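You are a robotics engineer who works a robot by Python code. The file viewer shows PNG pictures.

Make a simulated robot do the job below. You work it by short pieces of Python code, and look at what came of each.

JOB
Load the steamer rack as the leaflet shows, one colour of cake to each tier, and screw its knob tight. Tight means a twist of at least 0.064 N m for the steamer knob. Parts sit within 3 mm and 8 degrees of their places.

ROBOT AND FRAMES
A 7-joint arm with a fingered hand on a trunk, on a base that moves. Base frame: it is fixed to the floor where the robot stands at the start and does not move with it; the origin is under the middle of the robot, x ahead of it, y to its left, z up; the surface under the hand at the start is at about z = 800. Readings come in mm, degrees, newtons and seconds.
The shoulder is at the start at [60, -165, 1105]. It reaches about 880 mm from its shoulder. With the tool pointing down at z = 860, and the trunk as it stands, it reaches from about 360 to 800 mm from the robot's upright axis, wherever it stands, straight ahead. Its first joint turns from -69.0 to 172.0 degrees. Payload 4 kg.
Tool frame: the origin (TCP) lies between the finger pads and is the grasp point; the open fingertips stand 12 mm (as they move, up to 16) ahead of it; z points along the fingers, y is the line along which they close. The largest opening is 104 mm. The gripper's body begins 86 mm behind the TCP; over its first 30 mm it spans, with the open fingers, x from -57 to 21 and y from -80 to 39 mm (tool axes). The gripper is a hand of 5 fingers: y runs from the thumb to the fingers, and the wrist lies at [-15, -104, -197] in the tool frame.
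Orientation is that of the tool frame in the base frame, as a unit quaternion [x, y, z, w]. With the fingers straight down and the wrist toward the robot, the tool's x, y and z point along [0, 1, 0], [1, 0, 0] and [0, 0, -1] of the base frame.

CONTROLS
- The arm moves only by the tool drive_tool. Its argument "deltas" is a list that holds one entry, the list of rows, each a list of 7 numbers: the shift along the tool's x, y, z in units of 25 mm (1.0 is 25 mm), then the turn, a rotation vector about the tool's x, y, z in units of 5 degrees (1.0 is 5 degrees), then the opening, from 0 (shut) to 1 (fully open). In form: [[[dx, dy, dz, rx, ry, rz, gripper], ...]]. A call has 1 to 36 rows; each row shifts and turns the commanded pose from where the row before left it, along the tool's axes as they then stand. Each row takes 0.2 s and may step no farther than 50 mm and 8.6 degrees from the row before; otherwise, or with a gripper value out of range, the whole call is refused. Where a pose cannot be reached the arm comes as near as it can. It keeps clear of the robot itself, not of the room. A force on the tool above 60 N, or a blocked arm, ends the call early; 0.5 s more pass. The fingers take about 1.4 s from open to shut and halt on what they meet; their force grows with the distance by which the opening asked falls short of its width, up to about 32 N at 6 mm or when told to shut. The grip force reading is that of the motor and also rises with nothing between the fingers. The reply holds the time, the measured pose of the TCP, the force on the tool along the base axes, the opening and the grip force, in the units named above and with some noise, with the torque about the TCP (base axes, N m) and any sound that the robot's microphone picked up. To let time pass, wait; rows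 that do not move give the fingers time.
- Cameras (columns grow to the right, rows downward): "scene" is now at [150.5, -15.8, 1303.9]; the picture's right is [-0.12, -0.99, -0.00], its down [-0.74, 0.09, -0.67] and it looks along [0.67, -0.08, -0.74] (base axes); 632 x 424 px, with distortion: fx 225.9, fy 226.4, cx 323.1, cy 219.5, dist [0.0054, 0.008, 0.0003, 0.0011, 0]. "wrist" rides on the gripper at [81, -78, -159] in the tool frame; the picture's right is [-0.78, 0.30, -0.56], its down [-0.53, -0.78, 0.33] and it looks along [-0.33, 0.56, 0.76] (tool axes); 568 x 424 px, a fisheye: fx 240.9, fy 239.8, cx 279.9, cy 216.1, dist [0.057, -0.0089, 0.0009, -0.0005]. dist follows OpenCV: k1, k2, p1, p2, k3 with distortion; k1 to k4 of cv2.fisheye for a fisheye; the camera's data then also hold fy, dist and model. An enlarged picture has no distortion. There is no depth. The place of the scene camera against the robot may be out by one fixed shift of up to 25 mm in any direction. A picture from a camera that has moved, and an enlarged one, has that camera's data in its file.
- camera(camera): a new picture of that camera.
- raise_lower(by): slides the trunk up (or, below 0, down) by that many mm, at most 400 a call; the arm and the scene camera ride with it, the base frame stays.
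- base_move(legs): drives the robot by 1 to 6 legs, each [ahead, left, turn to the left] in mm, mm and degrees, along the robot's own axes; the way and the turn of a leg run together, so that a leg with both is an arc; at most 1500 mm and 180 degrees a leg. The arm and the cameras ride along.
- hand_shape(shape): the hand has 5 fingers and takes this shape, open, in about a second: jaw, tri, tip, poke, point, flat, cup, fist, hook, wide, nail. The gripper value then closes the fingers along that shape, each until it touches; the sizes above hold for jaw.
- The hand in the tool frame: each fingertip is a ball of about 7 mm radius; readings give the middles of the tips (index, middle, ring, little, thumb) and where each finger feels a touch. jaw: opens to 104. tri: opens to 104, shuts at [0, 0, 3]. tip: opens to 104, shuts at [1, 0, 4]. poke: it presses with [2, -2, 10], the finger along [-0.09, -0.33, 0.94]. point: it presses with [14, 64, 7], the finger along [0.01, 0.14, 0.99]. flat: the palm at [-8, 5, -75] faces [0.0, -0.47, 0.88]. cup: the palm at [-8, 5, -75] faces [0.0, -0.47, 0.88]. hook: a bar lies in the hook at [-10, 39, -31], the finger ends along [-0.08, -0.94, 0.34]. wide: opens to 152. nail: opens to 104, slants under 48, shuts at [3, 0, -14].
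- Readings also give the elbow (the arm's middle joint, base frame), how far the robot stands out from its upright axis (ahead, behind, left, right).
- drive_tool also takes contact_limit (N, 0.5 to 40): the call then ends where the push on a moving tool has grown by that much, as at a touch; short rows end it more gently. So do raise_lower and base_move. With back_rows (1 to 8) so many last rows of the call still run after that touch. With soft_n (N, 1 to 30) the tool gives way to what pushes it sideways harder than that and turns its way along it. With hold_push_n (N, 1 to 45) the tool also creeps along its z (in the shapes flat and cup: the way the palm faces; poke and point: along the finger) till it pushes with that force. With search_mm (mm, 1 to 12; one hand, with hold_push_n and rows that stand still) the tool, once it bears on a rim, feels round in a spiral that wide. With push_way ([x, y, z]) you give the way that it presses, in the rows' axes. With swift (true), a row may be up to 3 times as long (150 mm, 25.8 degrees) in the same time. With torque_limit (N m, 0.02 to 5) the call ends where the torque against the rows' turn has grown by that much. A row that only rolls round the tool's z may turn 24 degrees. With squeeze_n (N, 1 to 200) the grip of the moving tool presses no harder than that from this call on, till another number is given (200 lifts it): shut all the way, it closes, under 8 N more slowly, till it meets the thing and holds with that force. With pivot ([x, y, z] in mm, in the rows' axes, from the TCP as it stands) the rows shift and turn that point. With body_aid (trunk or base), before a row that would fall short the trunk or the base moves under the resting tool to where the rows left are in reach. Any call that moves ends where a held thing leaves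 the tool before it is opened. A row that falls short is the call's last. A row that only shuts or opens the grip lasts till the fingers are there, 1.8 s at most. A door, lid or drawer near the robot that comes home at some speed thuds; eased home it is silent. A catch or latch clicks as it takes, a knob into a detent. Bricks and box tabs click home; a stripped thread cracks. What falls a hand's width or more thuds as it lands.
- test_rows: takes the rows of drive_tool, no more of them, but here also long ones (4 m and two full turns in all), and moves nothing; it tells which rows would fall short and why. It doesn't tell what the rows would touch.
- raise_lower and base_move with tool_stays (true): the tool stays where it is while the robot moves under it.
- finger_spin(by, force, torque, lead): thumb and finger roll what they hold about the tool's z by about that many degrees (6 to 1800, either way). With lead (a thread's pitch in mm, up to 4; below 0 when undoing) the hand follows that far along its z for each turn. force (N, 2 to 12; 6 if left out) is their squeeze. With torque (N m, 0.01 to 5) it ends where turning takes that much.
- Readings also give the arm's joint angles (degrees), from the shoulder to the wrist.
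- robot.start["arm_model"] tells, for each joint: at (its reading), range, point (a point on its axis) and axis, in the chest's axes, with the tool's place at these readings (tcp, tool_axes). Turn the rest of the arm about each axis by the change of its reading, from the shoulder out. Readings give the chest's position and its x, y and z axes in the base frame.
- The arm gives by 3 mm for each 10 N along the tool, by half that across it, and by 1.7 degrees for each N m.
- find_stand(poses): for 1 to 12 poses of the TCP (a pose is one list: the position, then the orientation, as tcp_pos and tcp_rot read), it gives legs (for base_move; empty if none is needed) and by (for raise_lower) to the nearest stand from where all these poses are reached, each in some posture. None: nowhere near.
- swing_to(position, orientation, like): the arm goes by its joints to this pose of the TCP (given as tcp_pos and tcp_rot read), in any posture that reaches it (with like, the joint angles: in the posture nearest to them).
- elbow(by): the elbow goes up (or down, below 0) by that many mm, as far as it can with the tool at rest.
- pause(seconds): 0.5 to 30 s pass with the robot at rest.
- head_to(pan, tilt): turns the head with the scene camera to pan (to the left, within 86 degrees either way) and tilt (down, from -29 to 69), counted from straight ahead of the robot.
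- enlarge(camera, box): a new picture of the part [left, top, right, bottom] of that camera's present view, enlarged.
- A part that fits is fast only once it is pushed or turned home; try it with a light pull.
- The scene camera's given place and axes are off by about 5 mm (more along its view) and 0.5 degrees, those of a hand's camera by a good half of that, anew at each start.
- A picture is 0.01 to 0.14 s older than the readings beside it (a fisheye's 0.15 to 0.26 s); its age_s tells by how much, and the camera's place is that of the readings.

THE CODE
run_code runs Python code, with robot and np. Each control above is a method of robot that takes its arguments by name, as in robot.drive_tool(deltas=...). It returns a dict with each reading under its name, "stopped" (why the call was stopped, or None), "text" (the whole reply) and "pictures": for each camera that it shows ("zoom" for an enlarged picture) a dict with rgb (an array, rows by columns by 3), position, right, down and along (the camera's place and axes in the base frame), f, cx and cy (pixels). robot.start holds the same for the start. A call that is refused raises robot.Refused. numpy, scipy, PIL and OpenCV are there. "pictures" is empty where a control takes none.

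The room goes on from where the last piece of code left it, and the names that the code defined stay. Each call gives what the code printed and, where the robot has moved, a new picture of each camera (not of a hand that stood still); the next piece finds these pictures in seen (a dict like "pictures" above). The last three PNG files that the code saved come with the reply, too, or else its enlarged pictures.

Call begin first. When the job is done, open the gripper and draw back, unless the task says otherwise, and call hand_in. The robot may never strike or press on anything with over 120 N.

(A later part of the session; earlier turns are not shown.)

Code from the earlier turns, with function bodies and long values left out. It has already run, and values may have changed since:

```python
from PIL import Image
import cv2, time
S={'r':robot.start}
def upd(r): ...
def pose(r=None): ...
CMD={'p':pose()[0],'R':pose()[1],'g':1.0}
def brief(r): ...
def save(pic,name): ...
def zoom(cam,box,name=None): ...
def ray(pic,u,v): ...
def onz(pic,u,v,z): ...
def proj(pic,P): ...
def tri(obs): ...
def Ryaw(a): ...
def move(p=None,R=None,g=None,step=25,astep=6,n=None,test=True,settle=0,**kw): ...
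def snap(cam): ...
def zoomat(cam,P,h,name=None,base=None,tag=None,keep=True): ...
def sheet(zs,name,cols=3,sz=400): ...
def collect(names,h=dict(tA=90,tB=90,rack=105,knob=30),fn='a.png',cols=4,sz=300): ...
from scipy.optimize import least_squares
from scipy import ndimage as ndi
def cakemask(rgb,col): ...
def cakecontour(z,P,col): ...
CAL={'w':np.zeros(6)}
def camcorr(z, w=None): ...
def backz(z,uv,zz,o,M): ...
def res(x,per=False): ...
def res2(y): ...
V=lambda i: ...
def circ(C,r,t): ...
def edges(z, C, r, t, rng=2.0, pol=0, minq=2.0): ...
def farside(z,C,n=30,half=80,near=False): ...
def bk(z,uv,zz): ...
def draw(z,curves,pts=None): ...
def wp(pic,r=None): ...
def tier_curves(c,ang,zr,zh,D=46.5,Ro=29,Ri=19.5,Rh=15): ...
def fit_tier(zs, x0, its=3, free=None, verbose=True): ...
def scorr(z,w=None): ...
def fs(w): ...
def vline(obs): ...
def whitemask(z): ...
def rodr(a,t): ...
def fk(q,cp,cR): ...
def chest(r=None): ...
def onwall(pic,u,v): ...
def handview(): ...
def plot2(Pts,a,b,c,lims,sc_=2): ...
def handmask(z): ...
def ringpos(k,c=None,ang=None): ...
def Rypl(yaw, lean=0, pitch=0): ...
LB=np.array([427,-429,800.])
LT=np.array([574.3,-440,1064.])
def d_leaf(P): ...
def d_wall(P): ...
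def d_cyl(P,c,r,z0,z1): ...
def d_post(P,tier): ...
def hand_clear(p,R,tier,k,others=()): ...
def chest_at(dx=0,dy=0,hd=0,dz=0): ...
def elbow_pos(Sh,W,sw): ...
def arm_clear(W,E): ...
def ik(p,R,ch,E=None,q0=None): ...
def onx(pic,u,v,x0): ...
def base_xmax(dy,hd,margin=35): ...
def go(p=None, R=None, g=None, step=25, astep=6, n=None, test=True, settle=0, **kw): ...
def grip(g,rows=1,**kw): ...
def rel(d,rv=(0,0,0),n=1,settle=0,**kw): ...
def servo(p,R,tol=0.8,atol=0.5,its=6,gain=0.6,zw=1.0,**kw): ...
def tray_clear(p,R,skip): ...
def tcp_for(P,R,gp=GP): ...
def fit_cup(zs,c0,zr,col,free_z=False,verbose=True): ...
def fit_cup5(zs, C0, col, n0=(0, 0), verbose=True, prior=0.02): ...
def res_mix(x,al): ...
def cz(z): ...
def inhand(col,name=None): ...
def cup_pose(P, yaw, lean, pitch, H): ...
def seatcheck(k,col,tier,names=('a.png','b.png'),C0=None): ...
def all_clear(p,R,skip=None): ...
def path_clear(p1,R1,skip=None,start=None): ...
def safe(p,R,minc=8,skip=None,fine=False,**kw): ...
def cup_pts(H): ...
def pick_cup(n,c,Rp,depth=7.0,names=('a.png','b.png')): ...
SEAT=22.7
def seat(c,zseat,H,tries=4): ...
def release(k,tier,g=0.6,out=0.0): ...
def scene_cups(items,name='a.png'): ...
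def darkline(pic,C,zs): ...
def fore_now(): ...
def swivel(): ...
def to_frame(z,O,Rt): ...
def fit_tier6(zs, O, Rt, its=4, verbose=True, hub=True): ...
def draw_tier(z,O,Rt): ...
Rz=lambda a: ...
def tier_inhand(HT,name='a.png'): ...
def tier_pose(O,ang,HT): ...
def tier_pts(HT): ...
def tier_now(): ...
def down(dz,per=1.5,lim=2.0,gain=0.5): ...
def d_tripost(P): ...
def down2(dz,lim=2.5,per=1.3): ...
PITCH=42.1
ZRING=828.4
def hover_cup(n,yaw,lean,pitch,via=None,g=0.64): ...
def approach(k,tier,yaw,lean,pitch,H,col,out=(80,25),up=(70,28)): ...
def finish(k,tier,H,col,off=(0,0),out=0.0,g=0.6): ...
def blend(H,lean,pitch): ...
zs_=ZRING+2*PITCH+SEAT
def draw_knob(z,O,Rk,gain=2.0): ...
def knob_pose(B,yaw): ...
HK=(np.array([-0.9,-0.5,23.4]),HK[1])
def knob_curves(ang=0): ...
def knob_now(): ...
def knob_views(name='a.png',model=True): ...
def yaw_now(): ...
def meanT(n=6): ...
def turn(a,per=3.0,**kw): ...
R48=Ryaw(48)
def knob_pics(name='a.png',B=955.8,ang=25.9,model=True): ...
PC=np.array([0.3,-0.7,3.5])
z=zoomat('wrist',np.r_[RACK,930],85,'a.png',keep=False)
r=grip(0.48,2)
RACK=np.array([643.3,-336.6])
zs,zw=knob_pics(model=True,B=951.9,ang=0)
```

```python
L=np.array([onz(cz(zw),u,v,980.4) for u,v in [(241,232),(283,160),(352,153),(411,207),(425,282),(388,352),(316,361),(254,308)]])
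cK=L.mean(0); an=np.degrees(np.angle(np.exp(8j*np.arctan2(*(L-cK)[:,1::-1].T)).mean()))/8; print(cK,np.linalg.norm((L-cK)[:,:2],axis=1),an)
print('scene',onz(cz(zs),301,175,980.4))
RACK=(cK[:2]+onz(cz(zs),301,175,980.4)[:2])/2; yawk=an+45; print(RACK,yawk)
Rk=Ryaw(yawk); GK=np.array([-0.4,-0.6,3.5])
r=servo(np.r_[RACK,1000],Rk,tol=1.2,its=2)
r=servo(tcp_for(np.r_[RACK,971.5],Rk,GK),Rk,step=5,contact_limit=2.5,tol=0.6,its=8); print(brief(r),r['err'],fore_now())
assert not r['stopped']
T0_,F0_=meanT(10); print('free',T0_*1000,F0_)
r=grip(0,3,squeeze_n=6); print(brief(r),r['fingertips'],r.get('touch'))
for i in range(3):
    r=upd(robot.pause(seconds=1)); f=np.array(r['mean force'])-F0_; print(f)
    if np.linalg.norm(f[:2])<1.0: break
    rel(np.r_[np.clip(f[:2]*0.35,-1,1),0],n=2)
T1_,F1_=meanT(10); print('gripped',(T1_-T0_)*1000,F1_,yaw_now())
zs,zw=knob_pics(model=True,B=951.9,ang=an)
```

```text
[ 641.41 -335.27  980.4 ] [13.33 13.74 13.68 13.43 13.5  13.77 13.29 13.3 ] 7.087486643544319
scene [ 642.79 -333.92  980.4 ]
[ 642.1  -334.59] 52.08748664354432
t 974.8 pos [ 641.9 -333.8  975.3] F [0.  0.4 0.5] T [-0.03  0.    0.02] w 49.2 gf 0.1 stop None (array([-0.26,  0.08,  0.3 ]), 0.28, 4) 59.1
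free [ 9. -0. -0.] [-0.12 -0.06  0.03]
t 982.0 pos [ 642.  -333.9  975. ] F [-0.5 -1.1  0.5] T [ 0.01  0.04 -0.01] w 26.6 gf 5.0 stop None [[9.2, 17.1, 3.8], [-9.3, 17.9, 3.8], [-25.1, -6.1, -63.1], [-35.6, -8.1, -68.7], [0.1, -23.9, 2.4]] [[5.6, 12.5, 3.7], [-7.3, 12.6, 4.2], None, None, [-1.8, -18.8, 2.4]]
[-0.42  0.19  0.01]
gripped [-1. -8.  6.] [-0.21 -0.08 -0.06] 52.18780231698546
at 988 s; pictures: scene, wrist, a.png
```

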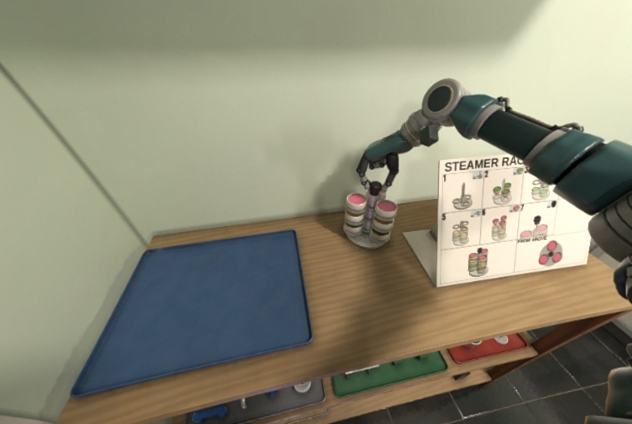

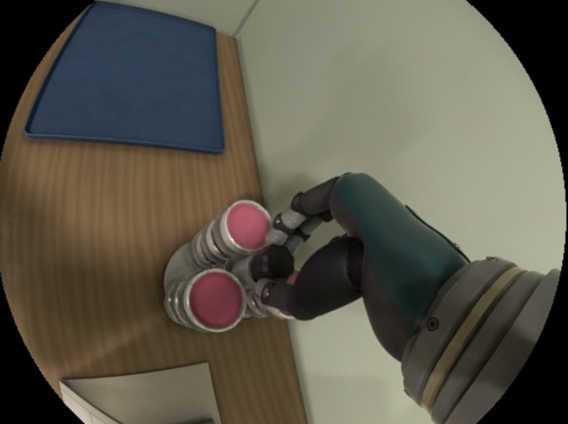

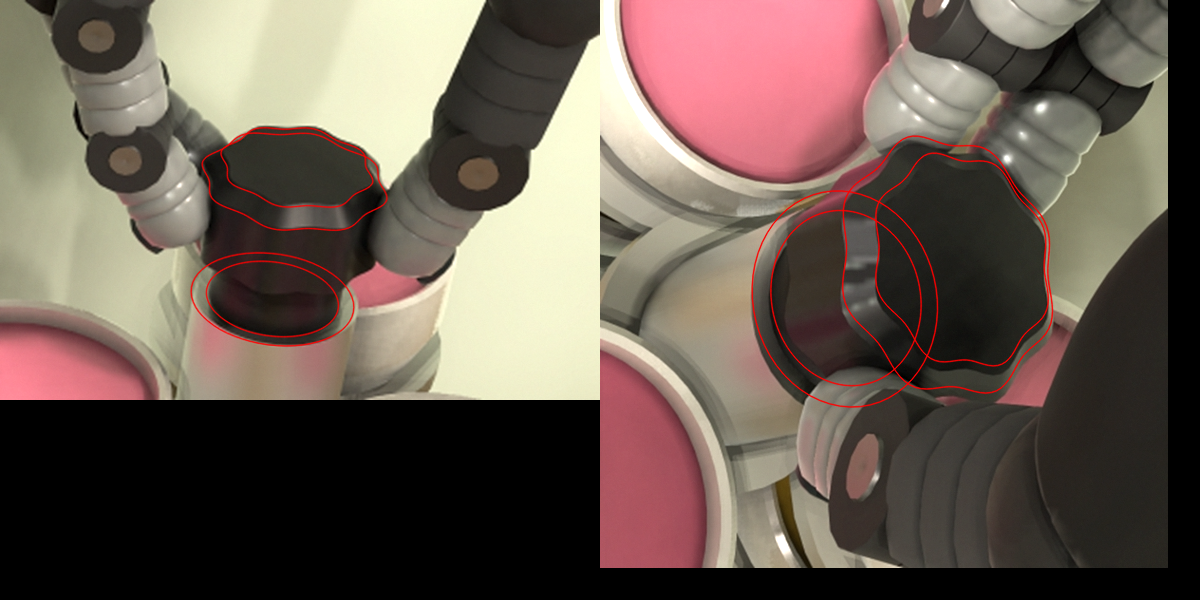

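```python
HK=(np.array([-0.4,-1.5,23.4]),HK[1])
def step_turn(a):
    r=upd(robot.drive_tool(deltas=[[[0,0,0,0,0,float(a/2/5),0.0]]*2],pivot=[float(HK[0][0]),float(HK[0][1]),0.0]))
    ex=[l for l in r['text'].split('\n') if any(w in l for w in ('sound','heard','crack','click','stopped'))]
    T,F=meanT(8); p,R=pose(); rr=R.apply([HK[0][0],HK[0][1],0])/1000; Tz=T[2]-np.cross(rr,F-F0_)[2]
    print('yaw %.1f Tz %.3f (raw %.3f)'%(yaw_now(),Tz,T[2]),F,ex); return Tz,F
for i in range(8):
    Tz,F=step_turn(1.5)
    if Tz>0.085: break
    if np.linalg.norm(F[:2])>1.8: rel(np.r_[np.clip(F[:2]*0.3,-1,1),0],n=2)
zs,zw=knob_pics(model=True,B=951.9,ang=an)
```

```text
yaw 50.6 Tz 0.064 (raw 0.061) [-0.77  2.09  0.01] []
yaw 48.9 Tz 0.065 (raw 0.066) [ 0.5  -0.89  0.18] []
yaw 47.7 Tz 0.072 (raw 0.071) [0.42 2.72 0.01] []
yaw 46.2 Tz 0.087 (raw 0.085) [-0.64  2.13 -0.13] []
at 1009 s; pictures: scene, wrist, a.png
```

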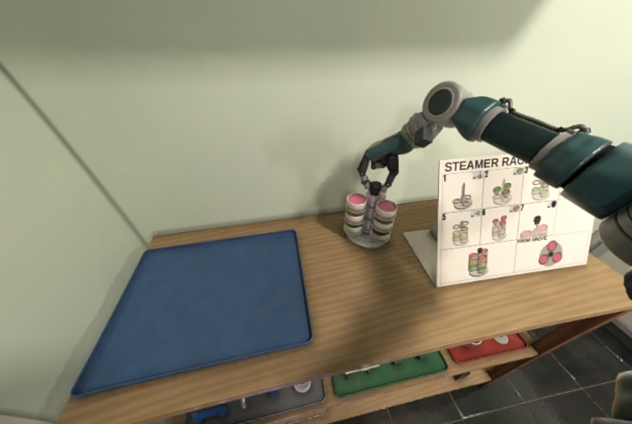

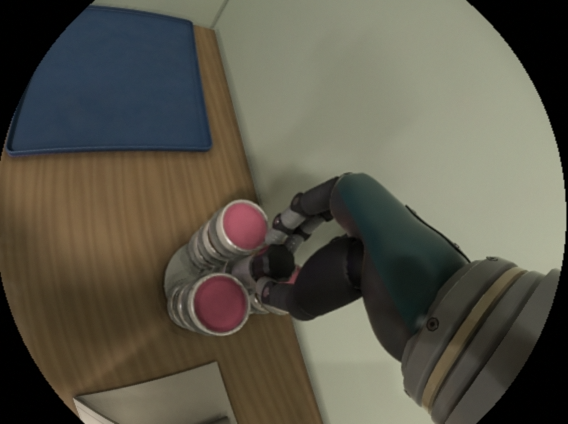

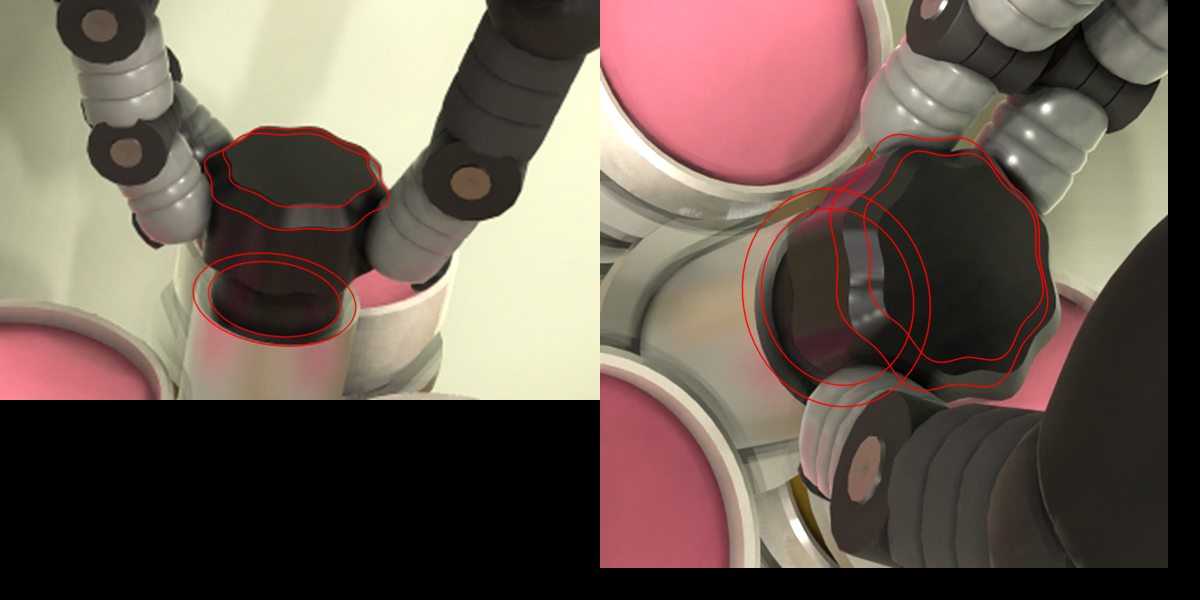

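```python
Tz,F=step_turn(1.5)
T,F=meanT(24); print('long mean',T*1000,F)
zs,zw=knob_pics(model=True,B=951.9,ang=an)
L=None
print(S['r']['text'])
```

```text
yaw 44.7 Tz 0.100 (raw 0.098) [-1.69  0.2   0.11] []
long mean [ 8.75  5.83 85.42] [-1.49 -0.06  0.07]
t: 1026.5
tcp_pos: [642.7, -333.9, 975.2]
tcp_rot: [0.385, 0.923, 0.001, 0.0]
ft_force: [-0.4, 0.5, -0.8]
mean force: [-1.2, -0.22, 0.11]
torque: [-0.04, 0.02, 0.05]
grip_width: 25.4
grasp_force: 6.3
shape: tri
fingertips: [[9.2, 17.1, 3.8], [-9.3, 19.4, 3.7], [-24.9, -4.0, -65.2], [-37.0, -5.1, -70.6], [-0.1, -23.0, 2.7]]
touch: [[5.7, 13.2, 4.0], [-6.2, 15.1, 3.6], -, -, [-0.5, -18.1, 3.3]]
joint angles: [101.8, 61.8, -93.9, 78.8, 112.3, -64.7, -30.7]
elbow: [268.1, -487.4, 1131.0]
trunk travel left (down, up): [-591.0, 319.0]
robot x, y, heading: [31.2, -32.4, -0.1]
stands out: [670.0, 240.0, 240.0, 523.0]
chest position: [34.3, -37.0, 1095.7]
chest axes: [[1.0, -0.0016, -0.0024], [0.0016, 1.0, 0.0037], [0.0024, -0.0037, 1.0]]
head pan, tilt: [-15.0, 42.0]
at 1027 s; pictures: scene, wrist, a.png
```

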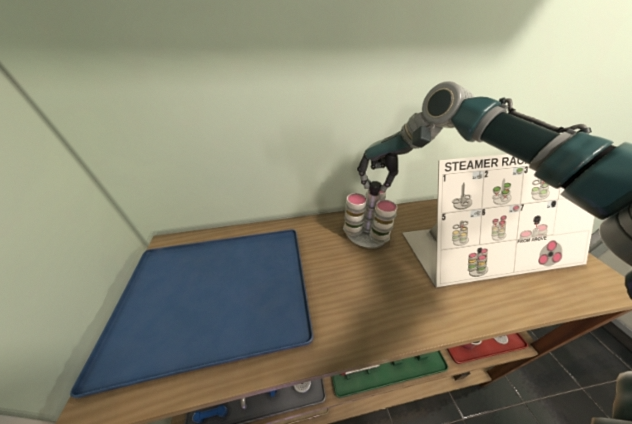

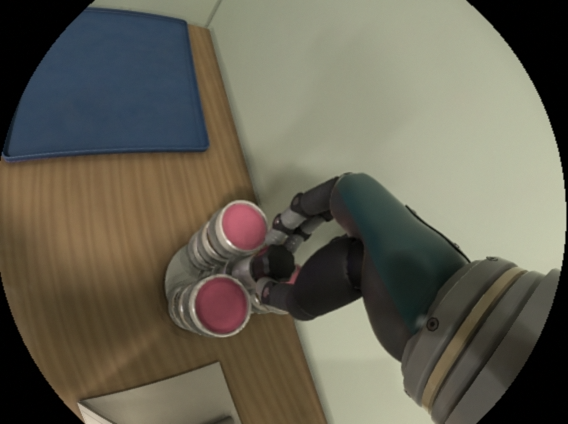

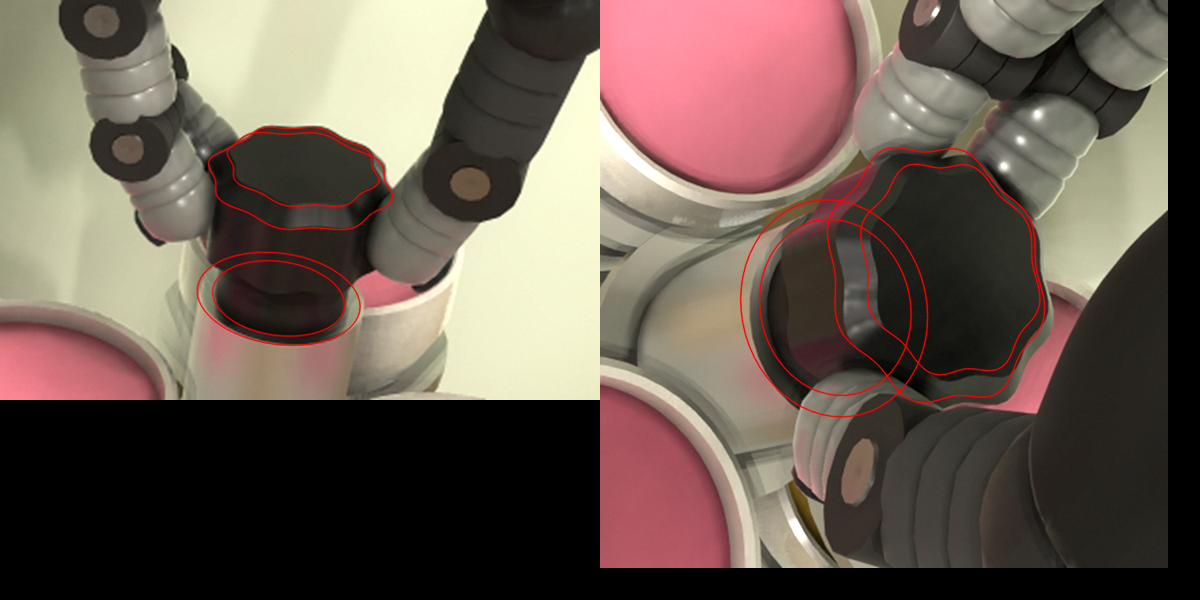

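```python
r=grip(0.5,2); print(brief(r),r.get('touch'))
r=rel([0,0,45],n=6,contact_limit=3); print(brief(r)); assert not r['stopped']
safe([625,-320,1055],Ryaw(-5))
safe([630,-370,1065],Ryaw(-30)); upd(robot.pause(seconds=0.5))
z=zoomat('wrist',np.r_[RACK,930],90,'a.png',keep=False)
for k in (0,1,2): fit_cup5([z],np.r_[ringpos(k),zs_],'p',prior=0.05); print(ringpos(k))
safe([560,-200,1060],Ryaw(-20))
# low side view with the wrist camera
safe([470,-215,900],Rypl(-45,0)); upd(robot.pause(seconds=0.5))
zA=zoomat('wrist',np.r_[RACK,890],120,'b.png',keep=False)
```

```text
t 1028.4 pos [ 642.6 -333.5  975.7] F [0.7 0.  0.9] T [-0.01  0.02  0.01] w 51.6 gf 0.0 stop None None
t 1030.8 pos [ 642.  -331.9 1020.2] F [-0.3 -0.2 -0.2] T [-0.02  0.04  0.01] w 51.6 gf 0.1 stop None
clear (61.4, 'post') t 1033.3 pos [ 626.  -321.8 1056.1] F [-0.4  0.1  0.2] T [ 0.04 -0.01 -0.03] w 51.6 gf 0.0 stop None  q [118.9, 61.1, -101.2, 96.1, 81.3, -74.2, 40.8] E [253.4, -486.1, 1179.4]
clear (61.1, 'leaf') t 1034.8 pos [ 629.8 -367.4 1063.7] F [ 0.2 -0.7 -0.6] T [-0.04  0.    0.02] w 51.6 gf 0.0 stop None  q [119.2, 59.6, -102.8, 93.6, 72.1, -84.5, 62.3] E [260.3, -480.2, 1192.3]
cup5 [ 650.59 -290.9   936.15    0.63    2.54] med 0.07
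[ 648.03 -288.98]
cup5 [ 602.24 -354.22  935.06   -0.51    3.29] med 0.08
[ 599.63 -352.27]
cup5 [ 681.09 -365.53  934.21   -0.15    2.56] med 0.11
[ 678.65 -362.53]
clear (62.6, 'leaf') t 1037.3 pos [ 561.  -202.  1062.1] F [-0.1  0.1  0.6] T [0.04 0.01 0.01] w 51.6 gf 0.1 stop None  q [121.9, 50.7, -100.8, 113.6, 77.2, -89.4, 80.4] E [287.8, -449.3, 1224.3]
clear (78.0, 'table') t 1039.5 pos [ 470.8 -215.6  899.4] F [-0.3  0.3 -0.3] T [0.01 0.02 0.  ] w 51.6 gf 0.1 stop None  q [109.2, 51.5, -112.3, 134.2, 63.4, -98.8, 126.2] E [308.6, -454.0, 1169.8]
at 1040 s; pictures: scene, wrist, a.png, b.png
```

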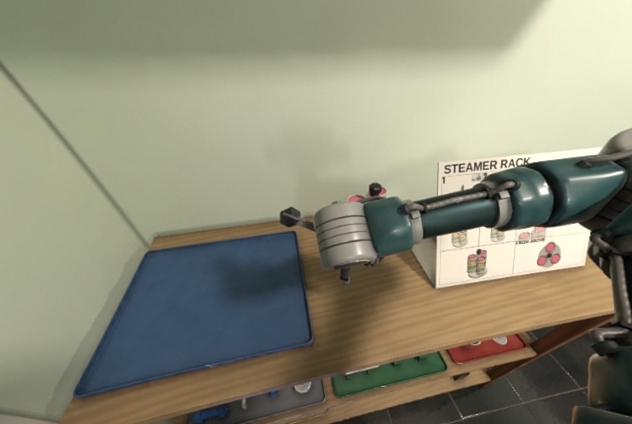

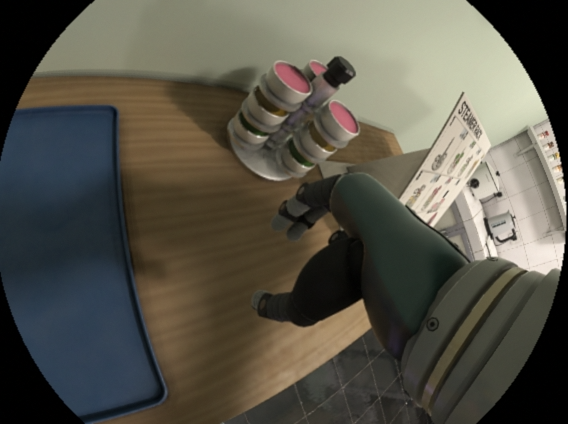

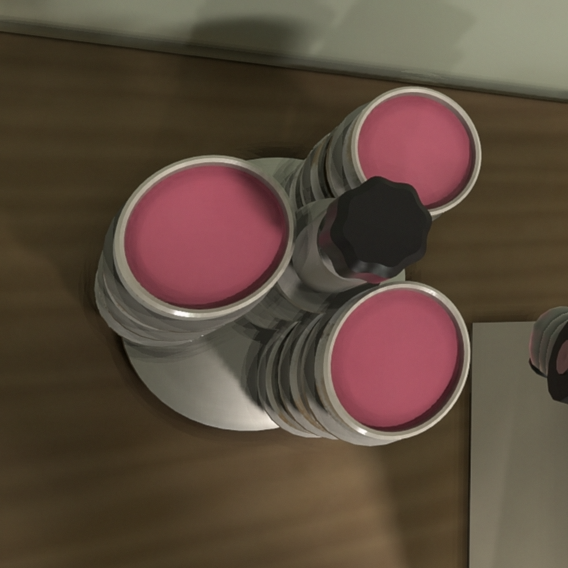

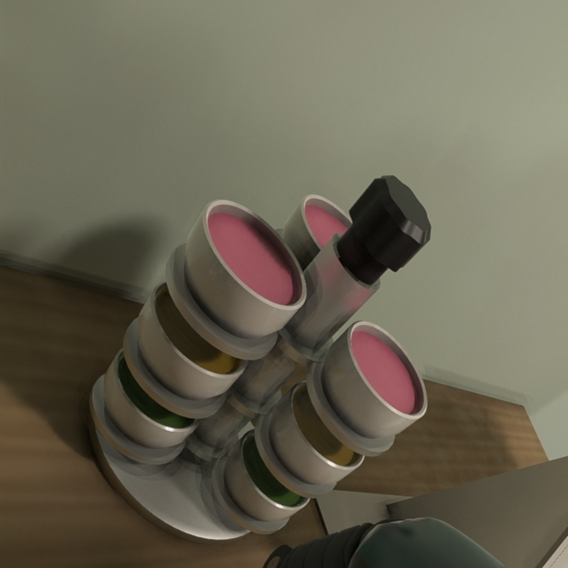

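```python
RACK=np.array([643.0,-335.5])
FV=[zA]
safe([560,-150,940],Rypl(-50,0))
safe([630,-160,925],Rypl(-58,0)); upd(robot.pause(seconds=0.5))
z=zoomat('wrist',np.r_[RACK+[0,25],880],95,'a.png',keep=False); FV.append(z)
safe([520,-170,960],Rypl(-30,0))
safe([470,-290,920],Rypl(10,0)); upd(robot.pause(seconds=0.5))
z=zoomat('wrist',np.r_[RACK+[-15,0],880],95,'b.png',keep=False); FV.append(z)
safe([500,-100,1060],Rypl(0,0)); upd(robot.pause(seconds=0.5))
z=zoomat('scene',np.r_[RACK,880]-CAL['s'][:3],115,'c.png',keep=False); FV.append(z)
```

```text
clear (76.4, 'cup02') t 1041.5 pos [ 558.3 -149.3  938.5] F [-0.5  0.8 -0.5] T [0.03 0.   0.01] w 51.6 gf 0.1 stop None  q [108.9, 34.5, -106.4, 111.8, 71.9, -100.4, 123.8] E [366.3, -377.5, 1190.5]
clear (44.9, 'cup02') t 1042.6 pos [ 629.8 -161.5  925.9] F [-0.6 -0.5 -0.3] T [-0.03 -0.02 -0.01] w 51.6 gf 0.0 stop None  q [105.2, 28.8, -107.5, 93.6, 70.8, -98.3, 119.9] E [391.8, -345.5, 1179.2]
clear (43.9, 'cup02') t 1044.7 pos [ 520.1 -165.8  959.1] F [ 0.   0.  -0.7] T [ 0.01 -0.01 -0.02] w 51.6 gf 0.0 stop None  q [113.5, 45.6, -106.3, 125.3, 68.3, -92.9, 108.1] E [325.4, -427.1, 1199.5]
clear (62.7, 'cup12') t 1046.5 pos [ 469.4 -291.3  920. ] F [-0.5 -0.6  0.3] T [ 0.01  0.   -0.01] w 51.6 gf 0.1 stop None  q [111.2, 86.4, -108.6, 132.5, 69.2, -61.9, 41.2] E [130.0, -532.5, 1111.3]
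clear (65.6, 'cup12') t 1049.5 pos [ 499.3 -101.1 1057.3] F [-0.5  0.   0.3] T [ 0.01 -0.01  0.  ] w 51.6 gf 0.1 stop None  q [124.8, 44.3, -99.2, 123.9, 82.8, -82.1, 80.1] E [306.3, -422.4, 1248.0]
at 1050 s; pictures: scene, wrist, a.png, b.png, c.png
```

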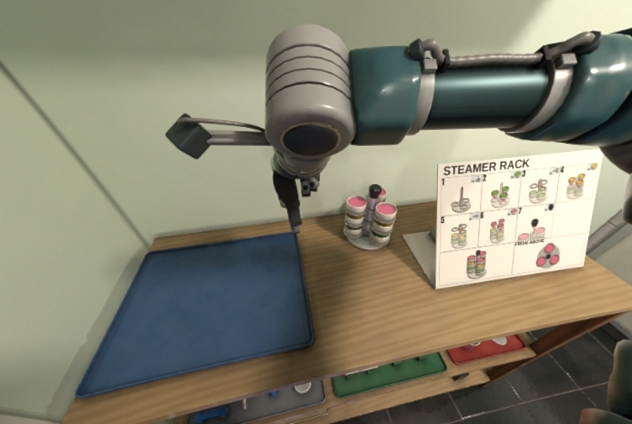

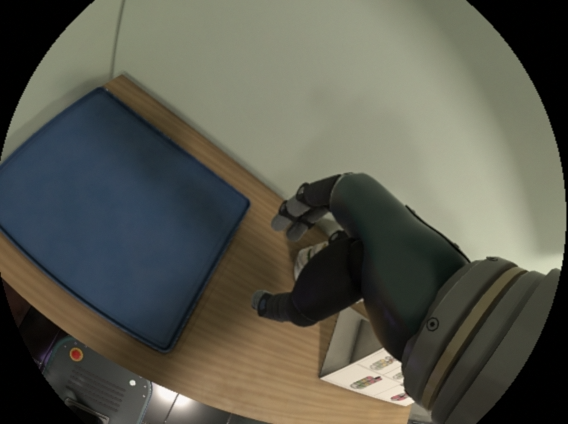

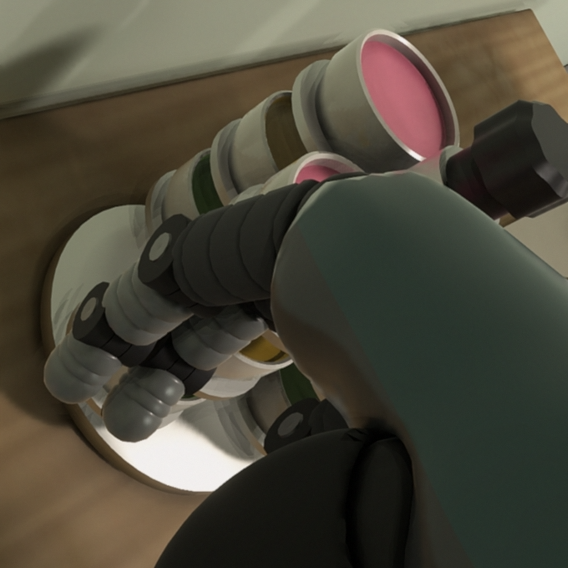

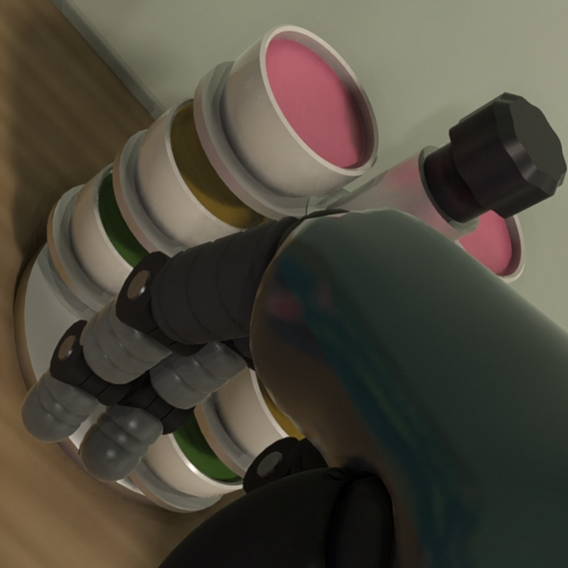

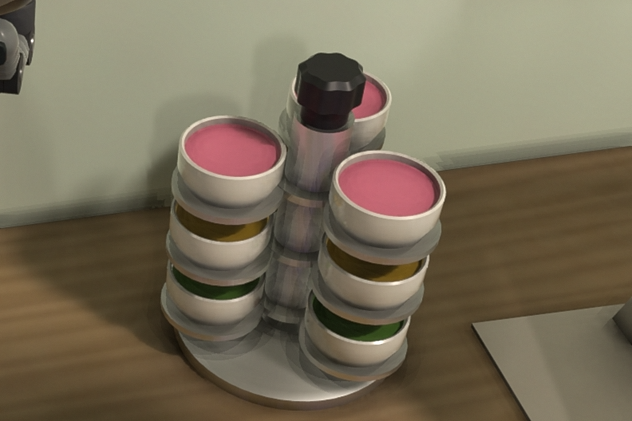

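```python
def inner_edge(z,C,t,rng):
    # near-side inner edge of the rim: dark or coloured inside, white outside (blue channel)
    L=cv2.GaussianBlur(z['rgb'][...,2].astype(np.float32),(0,0),0.7); out=[]; ss=np.linspace(-rng,rng,61)
    for a in t:
        q=proj(z,np.c_[C[0]+(24.3+ss)*np.cos(a),C[1]+(24.3+ss)*np.sin(a),np.full(61,C[2])])
        if q.min()<1 or q[:,0].max()>L.shape[1]-2 or q[:,1].max()>L.shape[0]-2: continue
        d=np.gradient(ndi.map_coordinates(L,[q[:,1],q[:,0]],order=1)); k=np.argmax(d)
        if 0<k<60: out.append(q[k])
    return np.array(out)
def rimfit(z,C):
    C=np.array(C,float)
    for rng in (4,2.5,1.5):
        e=inner_edge(z,C,farside(z,C,40,75,near=True),rng)
        s=least_squares(lambda x:np.linalg.norm(bk(z,e,C[2])[:,:2]-x,axis=1)-24.3,C[:2],loss='cauchy',f_scale=0.3); C[:2]=s.x
    return C,np.median(np.abs(s.fun))
ims=[]
for z in (cz(FV[3]),cz(FV[0])):
    cs=[]
    for t in range(3):
        res2_=[rimfit(z,np.r_[ringpos(k,RACK,83.5),ZRING+PITCH*t+SEAT]) for k in (0,1)]
        a,b=res2_[0][0],res2_[1][0]; v=a-b
        print(t,a[:2],b[:2],'dist %.1f'%np.linalg.norm(v),'tier angle %.1f'%(np.degrees(np.arctan2(v[1],v[0]))+30),[round(r_[1],2) for r_ in res2_])
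        cs+=[circ(c_,24.3,np.linspace(0,6.3,60)) for c_ in (a,b)]
    ims.append(draw(z,cs))
sheet(ims,'a.png',2,632)
```

```text
0 [ 649.56 -290.46] [ 600.9  -352.93] dist 79.2 tier angle 82.1 [np.float64(0.16), np.float64(0.2)]
1 [ 649.41 -289.47] [ 601.11 -354.23] dist 80.8 tier angle 83.3 [np.float64(0.24), np.float64(0.18)]
2 [ 650.02 -291.11] [ 602.19 -353.83] dist 78.9 tier angle 82.7 [np.float64(0.17), np.float64(0.22)]
0 [ 650.95 -292.09] [ 602.27 -355.05] dist 79.6 tier angle 82.3 [np.float64(0.21), np.float64(0.24)]
1 [ 651.07 -291.34] [ 602.42 -356.56] dist 81.4 tier angle 83.3 [np.float64(0.19), np.float64(0.31)]
2 [ 652.28 -293.07] [ 603.82 -356.68] dist 80.0 tier angle 82.7 [np.float64(0.27), np.float64(0.32)]
at 1050 s; pictures: a.png
```

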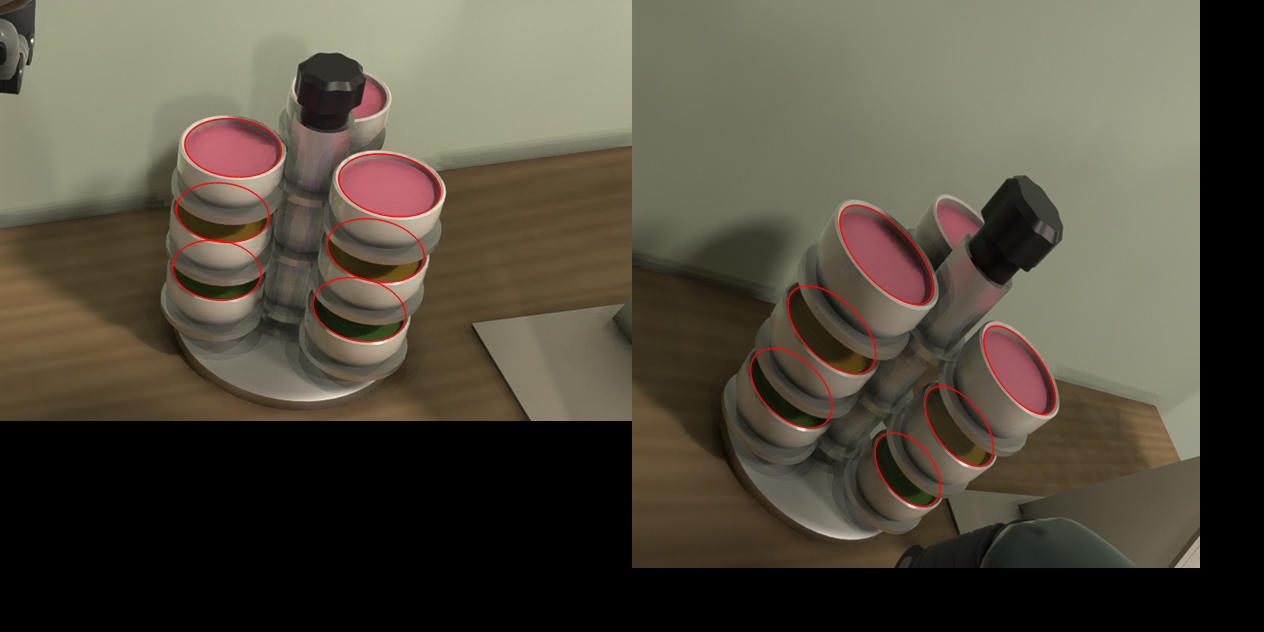

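```python
safe([450,-120,1080],Rypl(0,0),g=1.0)
r=upd(robot.pause(seconds=2)); print(brief(r))
z=zoomat('scene',np.r_[RACK,885]-CAL['s'][:3],120,'c.png',keep=False)
sf=scorr(snap('scene')); print(proj(sf,[LB,LT]))
```

```text
clear (215.4, 'cup02') t 1051.3 pos [ 449.  -117.  1080.2] F [ 0.5 -0.2 -0.1] T [-0.02  0.01 -0.04] w 97.9 gf 0.1 stop None  q [129.4, 49.1, -94.9, 130.8, 88.9, -86.8, 81.6] E [279.0, -443.4, 1254.1]
t 1053.3 pos [ 448.8 -117.1 1080.4] F [ 0.3 -0.3 -0.1] T [-0.04 -0.06  0.01] w 97.9 gf 0.0 stop None
[[435.63 288.25]
 [438.46 164.48]]
at 1054 s; pictures: scene, wrist, c.png
```

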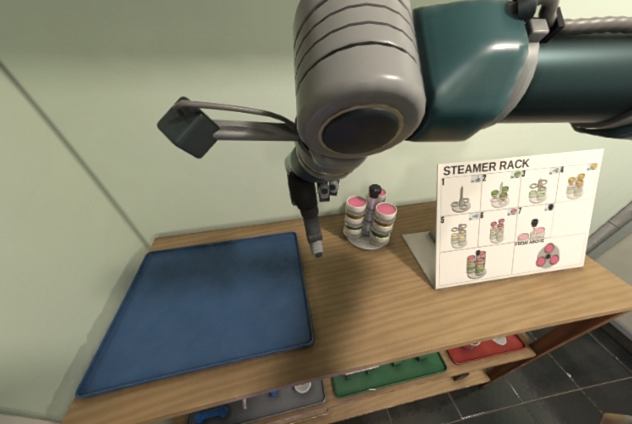

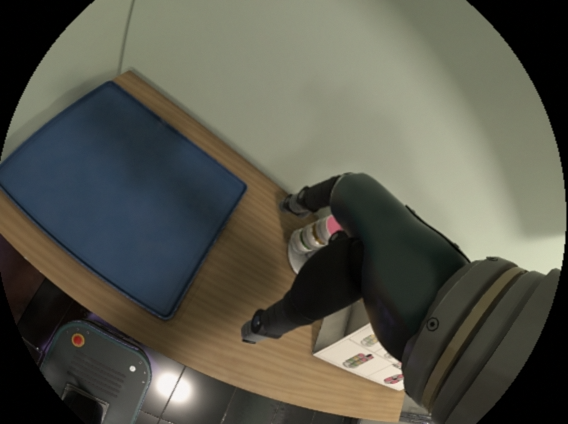

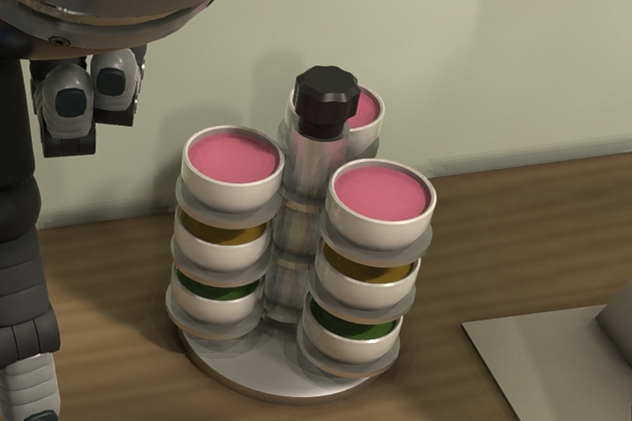

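Request:
hand_in()

```text
Handed in.
```

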